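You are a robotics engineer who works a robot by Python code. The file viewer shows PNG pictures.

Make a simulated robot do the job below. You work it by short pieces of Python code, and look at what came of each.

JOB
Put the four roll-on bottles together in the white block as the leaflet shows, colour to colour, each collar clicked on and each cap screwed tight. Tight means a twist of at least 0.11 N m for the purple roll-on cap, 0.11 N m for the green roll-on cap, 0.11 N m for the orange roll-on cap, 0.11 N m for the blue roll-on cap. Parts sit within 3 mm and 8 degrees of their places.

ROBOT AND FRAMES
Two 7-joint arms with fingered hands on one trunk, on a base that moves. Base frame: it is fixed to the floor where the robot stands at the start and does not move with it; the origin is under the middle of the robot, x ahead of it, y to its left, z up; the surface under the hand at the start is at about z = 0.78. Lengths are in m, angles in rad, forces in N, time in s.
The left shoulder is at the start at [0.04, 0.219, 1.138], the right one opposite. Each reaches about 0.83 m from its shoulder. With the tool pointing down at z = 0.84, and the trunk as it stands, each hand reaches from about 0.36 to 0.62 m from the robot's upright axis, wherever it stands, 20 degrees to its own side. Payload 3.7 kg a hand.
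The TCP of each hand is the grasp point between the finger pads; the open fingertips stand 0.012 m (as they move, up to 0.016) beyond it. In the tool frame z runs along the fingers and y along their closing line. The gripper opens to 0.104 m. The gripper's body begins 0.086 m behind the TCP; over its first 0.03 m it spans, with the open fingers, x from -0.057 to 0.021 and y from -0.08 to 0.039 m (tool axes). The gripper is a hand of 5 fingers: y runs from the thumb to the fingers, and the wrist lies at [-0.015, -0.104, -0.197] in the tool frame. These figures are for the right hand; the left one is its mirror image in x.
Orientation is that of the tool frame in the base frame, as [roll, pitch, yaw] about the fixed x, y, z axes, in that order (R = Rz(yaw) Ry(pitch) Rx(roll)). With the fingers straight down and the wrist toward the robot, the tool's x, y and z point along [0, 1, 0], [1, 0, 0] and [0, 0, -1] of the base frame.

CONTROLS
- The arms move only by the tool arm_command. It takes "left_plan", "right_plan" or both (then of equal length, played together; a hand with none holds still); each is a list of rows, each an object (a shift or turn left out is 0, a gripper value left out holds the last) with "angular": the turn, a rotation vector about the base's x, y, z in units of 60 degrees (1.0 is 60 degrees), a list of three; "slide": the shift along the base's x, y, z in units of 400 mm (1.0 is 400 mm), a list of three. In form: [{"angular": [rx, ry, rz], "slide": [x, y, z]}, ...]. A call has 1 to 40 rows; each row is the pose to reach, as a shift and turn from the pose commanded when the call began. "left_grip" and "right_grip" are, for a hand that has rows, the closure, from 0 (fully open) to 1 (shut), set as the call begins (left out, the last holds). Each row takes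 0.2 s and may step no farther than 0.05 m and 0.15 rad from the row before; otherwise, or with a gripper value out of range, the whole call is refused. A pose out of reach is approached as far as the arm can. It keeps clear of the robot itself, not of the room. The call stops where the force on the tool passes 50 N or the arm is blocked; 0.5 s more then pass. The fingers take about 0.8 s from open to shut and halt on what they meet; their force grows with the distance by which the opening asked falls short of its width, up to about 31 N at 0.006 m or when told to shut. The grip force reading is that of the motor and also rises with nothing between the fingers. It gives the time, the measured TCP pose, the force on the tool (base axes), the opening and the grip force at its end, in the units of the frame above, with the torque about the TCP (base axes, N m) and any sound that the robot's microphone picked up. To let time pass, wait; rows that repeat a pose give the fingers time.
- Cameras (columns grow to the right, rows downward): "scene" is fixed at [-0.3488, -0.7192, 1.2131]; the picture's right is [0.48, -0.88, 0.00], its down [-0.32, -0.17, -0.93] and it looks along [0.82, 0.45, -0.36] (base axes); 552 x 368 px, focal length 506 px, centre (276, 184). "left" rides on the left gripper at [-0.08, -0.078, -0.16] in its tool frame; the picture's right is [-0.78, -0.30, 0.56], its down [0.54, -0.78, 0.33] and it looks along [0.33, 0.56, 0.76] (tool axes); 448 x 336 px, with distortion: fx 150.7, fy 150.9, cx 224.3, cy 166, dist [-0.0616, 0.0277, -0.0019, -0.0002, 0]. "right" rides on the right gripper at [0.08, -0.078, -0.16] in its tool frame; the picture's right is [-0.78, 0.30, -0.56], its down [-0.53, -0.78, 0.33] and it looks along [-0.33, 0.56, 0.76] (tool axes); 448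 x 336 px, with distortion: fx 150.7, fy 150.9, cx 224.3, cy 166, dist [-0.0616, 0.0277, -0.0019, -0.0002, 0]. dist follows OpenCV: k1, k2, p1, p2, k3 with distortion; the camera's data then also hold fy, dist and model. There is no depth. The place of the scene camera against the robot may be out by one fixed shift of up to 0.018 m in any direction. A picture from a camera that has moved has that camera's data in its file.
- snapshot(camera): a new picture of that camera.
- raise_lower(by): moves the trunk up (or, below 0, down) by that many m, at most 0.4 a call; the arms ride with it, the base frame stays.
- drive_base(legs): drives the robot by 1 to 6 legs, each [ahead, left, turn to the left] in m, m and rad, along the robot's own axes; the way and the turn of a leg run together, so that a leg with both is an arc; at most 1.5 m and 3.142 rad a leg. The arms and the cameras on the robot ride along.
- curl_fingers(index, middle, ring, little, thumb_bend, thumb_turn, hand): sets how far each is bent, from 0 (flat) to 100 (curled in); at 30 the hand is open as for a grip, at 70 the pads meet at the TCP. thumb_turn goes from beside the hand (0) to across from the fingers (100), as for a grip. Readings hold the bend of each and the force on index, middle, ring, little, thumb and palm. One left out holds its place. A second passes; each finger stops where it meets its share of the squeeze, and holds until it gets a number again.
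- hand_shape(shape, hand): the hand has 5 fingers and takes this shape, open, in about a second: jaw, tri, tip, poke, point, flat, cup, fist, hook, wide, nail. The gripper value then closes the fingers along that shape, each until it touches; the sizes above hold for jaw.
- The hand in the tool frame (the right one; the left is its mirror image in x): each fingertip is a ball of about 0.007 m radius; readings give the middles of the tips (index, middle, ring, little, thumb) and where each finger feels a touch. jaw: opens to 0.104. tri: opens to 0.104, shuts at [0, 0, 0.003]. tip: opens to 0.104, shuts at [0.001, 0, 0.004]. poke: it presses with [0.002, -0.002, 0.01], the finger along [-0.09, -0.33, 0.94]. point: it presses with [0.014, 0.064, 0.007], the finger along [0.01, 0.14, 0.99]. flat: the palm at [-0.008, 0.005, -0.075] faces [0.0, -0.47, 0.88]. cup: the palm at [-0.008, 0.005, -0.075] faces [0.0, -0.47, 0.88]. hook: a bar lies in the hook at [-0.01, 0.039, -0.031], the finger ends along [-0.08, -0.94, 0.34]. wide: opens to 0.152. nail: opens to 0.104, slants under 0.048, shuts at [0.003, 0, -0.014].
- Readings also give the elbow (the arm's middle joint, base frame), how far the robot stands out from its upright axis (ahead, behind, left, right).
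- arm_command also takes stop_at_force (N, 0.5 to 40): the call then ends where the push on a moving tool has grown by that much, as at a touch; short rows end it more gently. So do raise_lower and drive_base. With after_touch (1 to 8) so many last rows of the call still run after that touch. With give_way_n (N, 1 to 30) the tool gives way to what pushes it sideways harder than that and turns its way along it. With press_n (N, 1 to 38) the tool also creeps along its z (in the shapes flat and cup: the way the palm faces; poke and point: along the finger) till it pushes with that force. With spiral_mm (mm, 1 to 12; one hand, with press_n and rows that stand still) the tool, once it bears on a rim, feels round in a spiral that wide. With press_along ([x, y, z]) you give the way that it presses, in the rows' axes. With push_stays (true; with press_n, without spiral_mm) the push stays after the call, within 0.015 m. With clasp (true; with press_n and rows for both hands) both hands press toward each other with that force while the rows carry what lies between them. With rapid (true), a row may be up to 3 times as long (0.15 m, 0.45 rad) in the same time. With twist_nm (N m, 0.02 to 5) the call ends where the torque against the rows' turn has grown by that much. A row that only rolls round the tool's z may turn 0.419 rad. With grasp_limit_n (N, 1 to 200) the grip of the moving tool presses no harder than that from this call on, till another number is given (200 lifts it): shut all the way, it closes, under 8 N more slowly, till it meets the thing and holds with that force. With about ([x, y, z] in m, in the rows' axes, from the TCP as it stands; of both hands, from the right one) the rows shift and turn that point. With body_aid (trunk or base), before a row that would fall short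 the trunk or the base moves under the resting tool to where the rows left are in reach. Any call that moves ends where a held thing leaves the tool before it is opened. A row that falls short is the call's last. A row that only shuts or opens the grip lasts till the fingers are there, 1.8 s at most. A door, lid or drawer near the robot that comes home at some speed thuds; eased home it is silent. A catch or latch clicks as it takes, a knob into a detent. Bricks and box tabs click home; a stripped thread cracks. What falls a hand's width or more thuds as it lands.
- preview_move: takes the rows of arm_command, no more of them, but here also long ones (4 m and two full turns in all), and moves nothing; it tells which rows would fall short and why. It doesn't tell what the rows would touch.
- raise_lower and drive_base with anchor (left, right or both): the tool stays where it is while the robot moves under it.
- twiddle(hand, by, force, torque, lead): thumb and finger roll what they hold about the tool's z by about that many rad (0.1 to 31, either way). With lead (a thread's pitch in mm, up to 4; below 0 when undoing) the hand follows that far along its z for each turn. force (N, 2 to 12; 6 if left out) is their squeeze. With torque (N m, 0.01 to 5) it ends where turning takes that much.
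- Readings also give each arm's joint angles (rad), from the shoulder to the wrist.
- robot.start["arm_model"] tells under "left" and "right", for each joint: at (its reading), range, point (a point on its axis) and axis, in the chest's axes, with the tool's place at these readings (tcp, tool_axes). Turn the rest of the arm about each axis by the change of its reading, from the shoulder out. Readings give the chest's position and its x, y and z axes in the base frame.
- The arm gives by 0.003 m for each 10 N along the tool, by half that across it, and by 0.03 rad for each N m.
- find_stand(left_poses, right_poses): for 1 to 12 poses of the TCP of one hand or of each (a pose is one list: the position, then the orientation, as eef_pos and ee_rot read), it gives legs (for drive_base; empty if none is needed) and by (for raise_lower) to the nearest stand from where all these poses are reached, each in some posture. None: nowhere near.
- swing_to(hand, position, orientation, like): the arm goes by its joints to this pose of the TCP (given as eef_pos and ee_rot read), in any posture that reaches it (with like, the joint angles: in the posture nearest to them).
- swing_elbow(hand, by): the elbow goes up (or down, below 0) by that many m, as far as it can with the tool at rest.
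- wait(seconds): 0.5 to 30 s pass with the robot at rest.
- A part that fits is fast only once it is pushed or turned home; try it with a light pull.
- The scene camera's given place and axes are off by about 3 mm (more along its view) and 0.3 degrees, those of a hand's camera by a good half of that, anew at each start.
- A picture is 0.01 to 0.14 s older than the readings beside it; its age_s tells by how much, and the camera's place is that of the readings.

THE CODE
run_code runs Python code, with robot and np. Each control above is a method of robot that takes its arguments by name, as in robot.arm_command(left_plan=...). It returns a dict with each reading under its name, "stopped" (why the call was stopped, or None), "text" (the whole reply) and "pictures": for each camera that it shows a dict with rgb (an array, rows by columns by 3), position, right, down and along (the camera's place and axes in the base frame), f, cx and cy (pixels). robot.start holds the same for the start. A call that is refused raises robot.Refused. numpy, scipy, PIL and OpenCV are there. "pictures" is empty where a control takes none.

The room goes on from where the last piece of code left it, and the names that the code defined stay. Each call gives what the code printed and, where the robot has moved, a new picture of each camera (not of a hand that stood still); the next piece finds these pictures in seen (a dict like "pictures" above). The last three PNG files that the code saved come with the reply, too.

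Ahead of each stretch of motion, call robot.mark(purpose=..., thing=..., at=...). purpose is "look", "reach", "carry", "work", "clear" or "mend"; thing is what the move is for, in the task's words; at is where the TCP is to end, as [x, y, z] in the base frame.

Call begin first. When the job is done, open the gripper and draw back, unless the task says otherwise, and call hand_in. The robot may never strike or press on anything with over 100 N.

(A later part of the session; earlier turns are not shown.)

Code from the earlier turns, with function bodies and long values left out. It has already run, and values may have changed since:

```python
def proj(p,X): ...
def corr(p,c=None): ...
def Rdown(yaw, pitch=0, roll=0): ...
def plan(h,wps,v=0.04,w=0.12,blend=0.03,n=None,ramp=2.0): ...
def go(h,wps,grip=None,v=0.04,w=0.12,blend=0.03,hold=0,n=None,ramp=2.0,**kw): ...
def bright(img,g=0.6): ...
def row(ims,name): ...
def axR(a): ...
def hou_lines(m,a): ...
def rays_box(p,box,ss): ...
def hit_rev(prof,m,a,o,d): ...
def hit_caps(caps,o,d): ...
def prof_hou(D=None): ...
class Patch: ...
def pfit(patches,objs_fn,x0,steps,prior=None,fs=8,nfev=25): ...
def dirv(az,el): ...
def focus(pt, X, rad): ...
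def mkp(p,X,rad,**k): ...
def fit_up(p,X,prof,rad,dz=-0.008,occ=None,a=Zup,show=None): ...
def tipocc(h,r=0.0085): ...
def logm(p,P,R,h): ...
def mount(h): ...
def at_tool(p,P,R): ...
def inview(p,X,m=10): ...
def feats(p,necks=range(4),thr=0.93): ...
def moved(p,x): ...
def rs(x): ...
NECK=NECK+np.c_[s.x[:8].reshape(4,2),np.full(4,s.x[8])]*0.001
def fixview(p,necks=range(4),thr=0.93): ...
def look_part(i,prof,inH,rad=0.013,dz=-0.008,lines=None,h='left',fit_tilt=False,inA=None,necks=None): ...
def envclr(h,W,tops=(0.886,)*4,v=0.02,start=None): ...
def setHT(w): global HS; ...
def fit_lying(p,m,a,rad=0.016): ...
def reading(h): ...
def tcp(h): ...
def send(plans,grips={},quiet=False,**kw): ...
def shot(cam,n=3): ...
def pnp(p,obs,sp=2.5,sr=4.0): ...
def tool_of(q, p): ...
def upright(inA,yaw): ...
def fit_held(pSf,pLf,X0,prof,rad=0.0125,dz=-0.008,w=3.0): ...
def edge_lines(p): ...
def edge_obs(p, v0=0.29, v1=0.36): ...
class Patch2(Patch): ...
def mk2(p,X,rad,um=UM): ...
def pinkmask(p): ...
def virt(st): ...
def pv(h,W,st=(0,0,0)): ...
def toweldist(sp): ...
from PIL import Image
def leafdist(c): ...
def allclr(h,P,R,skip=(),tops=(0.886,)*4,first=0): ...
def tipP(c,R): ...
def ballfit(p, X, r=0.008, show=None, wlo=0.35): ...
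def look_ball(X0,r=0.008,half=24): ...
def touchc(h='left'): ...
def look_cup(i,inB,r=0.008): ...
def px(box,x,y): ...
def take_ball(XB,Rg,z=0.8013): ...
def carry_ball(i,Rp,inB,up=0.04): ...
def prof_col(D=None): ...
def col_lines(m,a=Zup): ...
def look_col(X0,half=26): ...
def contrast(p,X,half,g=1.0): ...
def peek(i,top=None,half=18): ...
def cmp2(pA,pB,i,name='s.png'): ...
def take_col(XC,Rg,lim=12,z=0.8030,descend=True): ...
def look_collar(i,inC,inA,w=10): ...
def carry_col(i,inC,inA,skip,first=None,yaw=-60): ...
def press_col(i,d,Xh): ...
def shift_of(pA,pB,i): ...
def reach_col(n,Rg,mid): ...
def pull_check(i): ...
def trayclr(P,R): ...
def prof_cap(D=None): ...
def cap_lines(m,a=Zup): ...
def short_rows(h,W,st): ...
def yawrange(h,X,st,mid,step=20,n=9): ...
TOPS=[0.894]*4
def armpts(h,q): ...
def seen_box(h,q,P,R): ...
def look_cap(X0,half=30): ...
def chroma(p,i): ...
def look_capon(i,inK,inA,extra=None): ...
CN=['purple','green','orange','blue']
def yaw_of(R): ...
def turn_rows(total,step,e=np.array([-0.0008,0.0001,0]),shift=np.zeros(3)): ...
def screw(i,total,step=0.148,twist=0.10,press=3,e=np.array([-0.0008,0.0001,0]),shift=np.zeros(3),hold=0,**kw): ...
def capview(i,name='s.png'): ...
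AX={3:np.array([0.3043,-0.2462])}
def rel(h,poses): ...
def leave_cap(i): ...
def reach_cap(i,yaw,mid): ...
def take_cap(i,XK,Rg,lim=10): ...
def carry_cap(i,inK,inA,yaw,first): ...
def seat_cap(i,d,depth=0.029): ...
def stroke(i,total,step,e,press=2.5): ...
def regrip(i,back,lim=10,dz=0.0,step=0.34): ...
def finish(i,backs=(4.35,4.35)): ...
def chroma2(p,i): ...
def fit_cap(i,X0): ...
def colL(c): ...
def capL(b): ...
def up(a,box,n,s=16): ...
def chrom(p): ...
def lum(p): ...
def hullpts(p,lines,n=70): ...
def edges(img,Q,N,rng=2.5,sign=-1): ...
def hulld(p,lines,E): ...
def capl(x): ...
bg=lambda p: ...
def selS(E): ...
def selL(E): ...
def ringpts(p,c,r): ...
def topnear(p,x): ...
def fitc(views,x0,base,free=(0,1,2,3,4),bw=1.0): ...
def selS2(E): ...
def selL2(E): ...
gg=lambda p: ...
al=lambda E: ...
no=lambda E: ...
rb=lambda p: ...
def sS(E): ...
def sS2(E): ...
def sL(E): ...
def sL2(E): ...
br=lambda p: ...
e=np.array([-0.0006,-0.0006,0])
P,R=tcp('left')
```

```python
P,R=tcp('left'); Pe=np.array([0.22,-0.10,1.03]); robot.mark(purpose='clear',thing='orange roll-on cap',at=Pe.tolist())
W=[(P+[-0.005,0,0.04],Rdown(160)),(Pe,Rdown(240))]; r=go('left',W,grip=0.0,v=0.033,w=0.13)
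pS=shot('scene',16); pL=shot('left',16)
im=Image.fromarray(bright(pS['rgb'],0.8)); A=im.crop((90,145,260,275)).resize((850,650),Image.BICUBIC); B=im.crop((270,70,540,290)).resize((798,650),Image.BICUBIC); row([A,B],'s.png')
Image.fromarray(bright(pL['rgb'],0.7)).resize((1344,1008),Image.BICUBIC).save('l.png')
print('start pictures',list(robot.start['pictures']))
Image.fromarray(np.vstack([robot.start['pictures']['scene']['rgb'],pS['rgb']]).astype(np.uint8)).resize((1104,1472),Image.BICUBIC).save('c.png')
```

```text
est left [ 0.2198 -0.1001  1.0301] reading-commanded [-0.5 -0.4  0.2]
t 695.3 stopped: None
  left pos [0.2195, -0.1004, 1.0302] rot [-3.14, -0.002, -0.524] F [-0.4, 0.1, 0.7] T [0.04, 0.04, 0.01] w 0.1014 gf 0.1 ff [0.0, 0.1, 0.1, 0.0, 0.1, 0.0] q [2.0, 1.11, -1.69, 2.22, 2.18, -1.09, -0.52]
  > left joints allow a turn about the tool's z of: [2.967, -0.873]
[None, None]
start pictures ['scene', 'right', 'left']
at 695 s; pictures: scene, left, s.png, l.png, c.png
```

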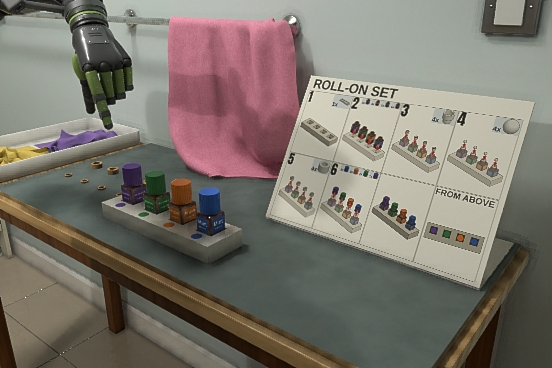

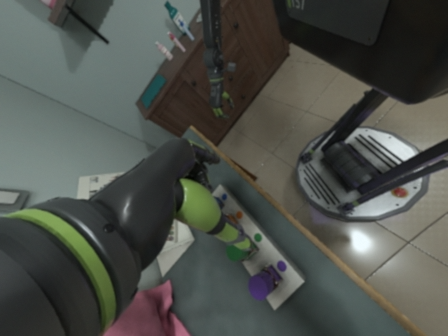

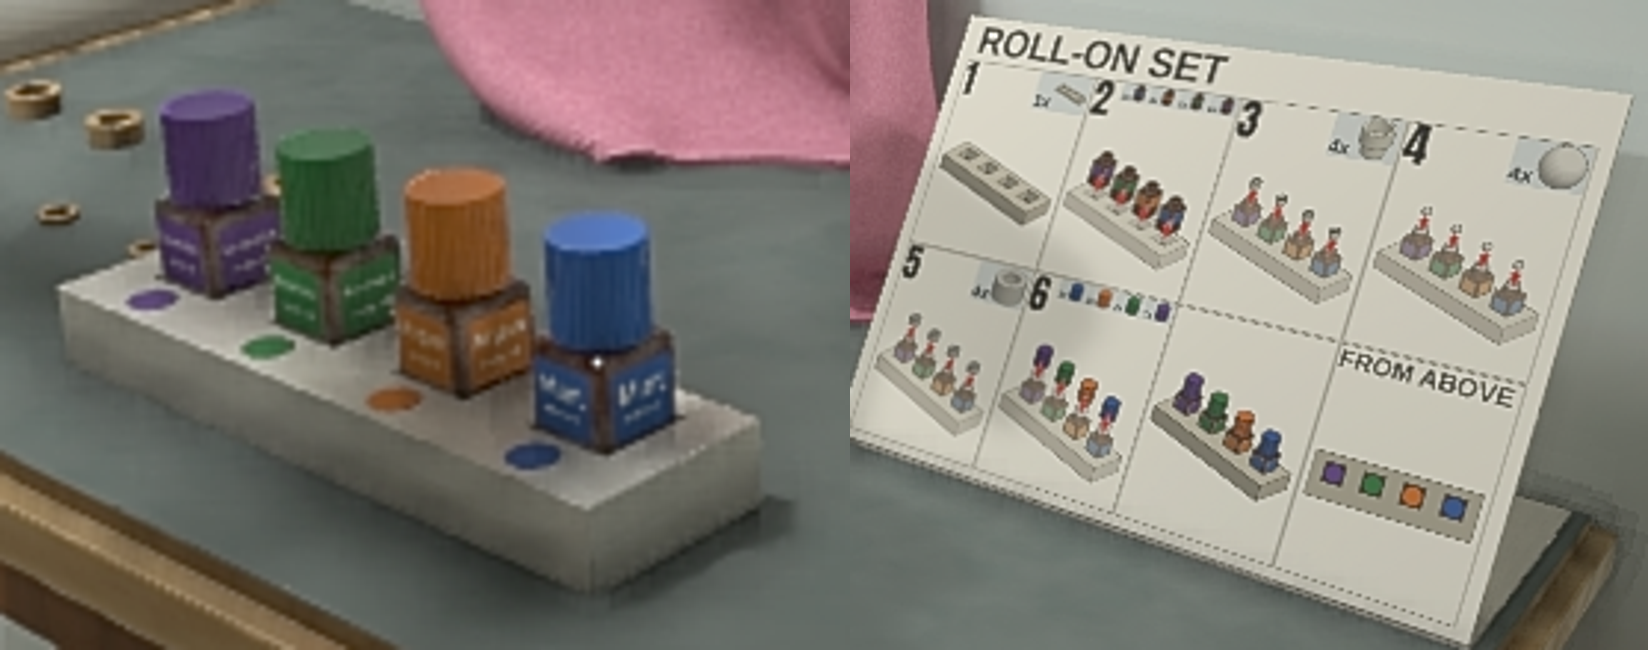

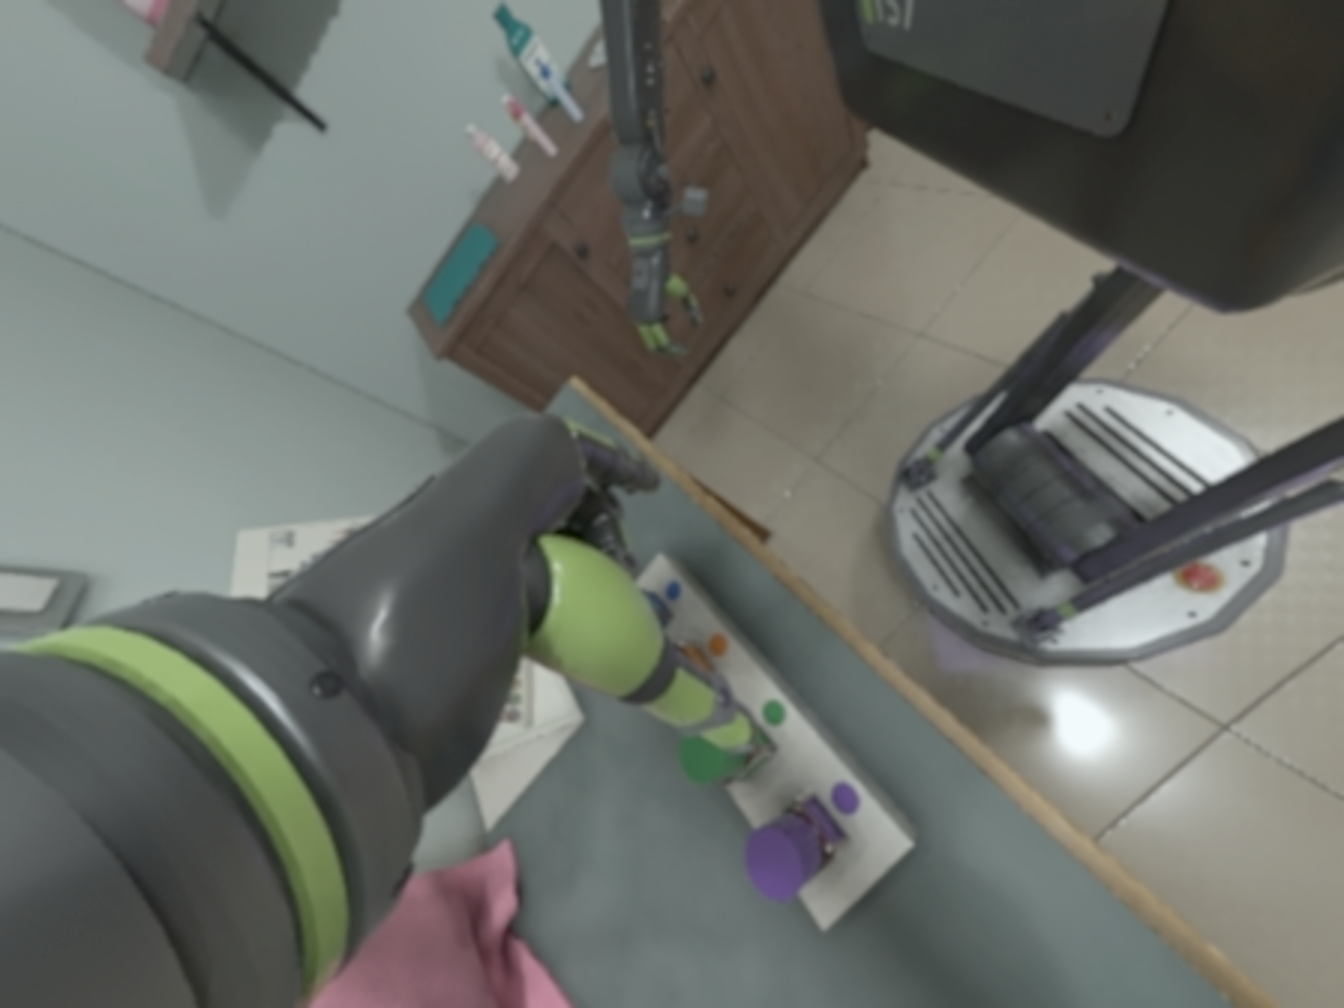

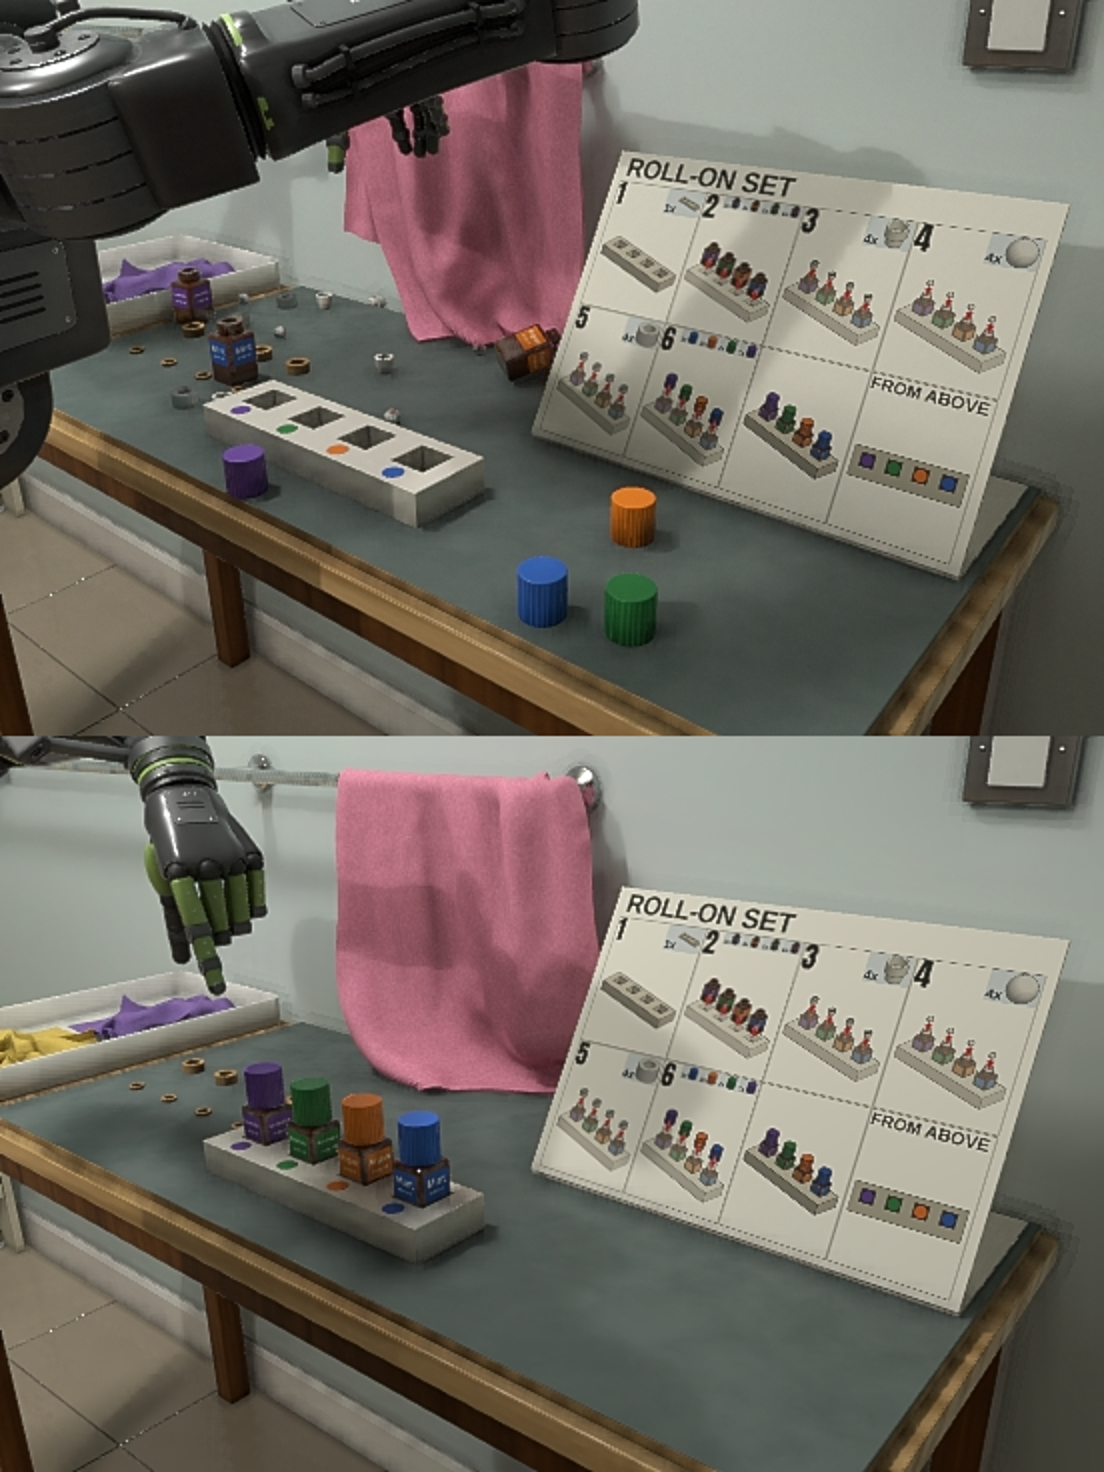

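```python
pSf=fixview(pS,[],0.9)
chs=[bg,gg,rb,br]
for i in range(4):
    b=np.r_[NECK[i][:2],0.862]; top=proj(corr(pSf),b+[0,0,0.012])[0][1]
    print(CN[i],end=' '); fitc([(pSf,chs[i](pSf),lambda E:E[:,1]<top,lum(pSf),al)],np.r_[b,0,0],b,free=(2,))
```

```text
fixview scene [('d', 0), ('d', 1), ('d', 2), ('d', 3)] [-0.   0.  -0.  -0.   0.1  0.2] [-0.1  0.   0.   0.   0.1 -0.1 -0.1  0. ]
purple rim-base [0.  0.  0.2] tilt [0. 0.] bias [-0.17] rms 0.17
green rim-base [0.   0.   0.09] tilt [0. 0.] bias [-0.21] rms 0.24
orange rim-base [ 0.  0. -0.] tilt [0. 0.] bias [-0.12] rms 0.29
blue rim-base [0.   0.   0.27] tilt [0. 0.] bias [-0.34] rms 0.13
at 695 s; pictures: none, as the robot has not moved
```

Request:
hand_in()

```text
Handed in.
```

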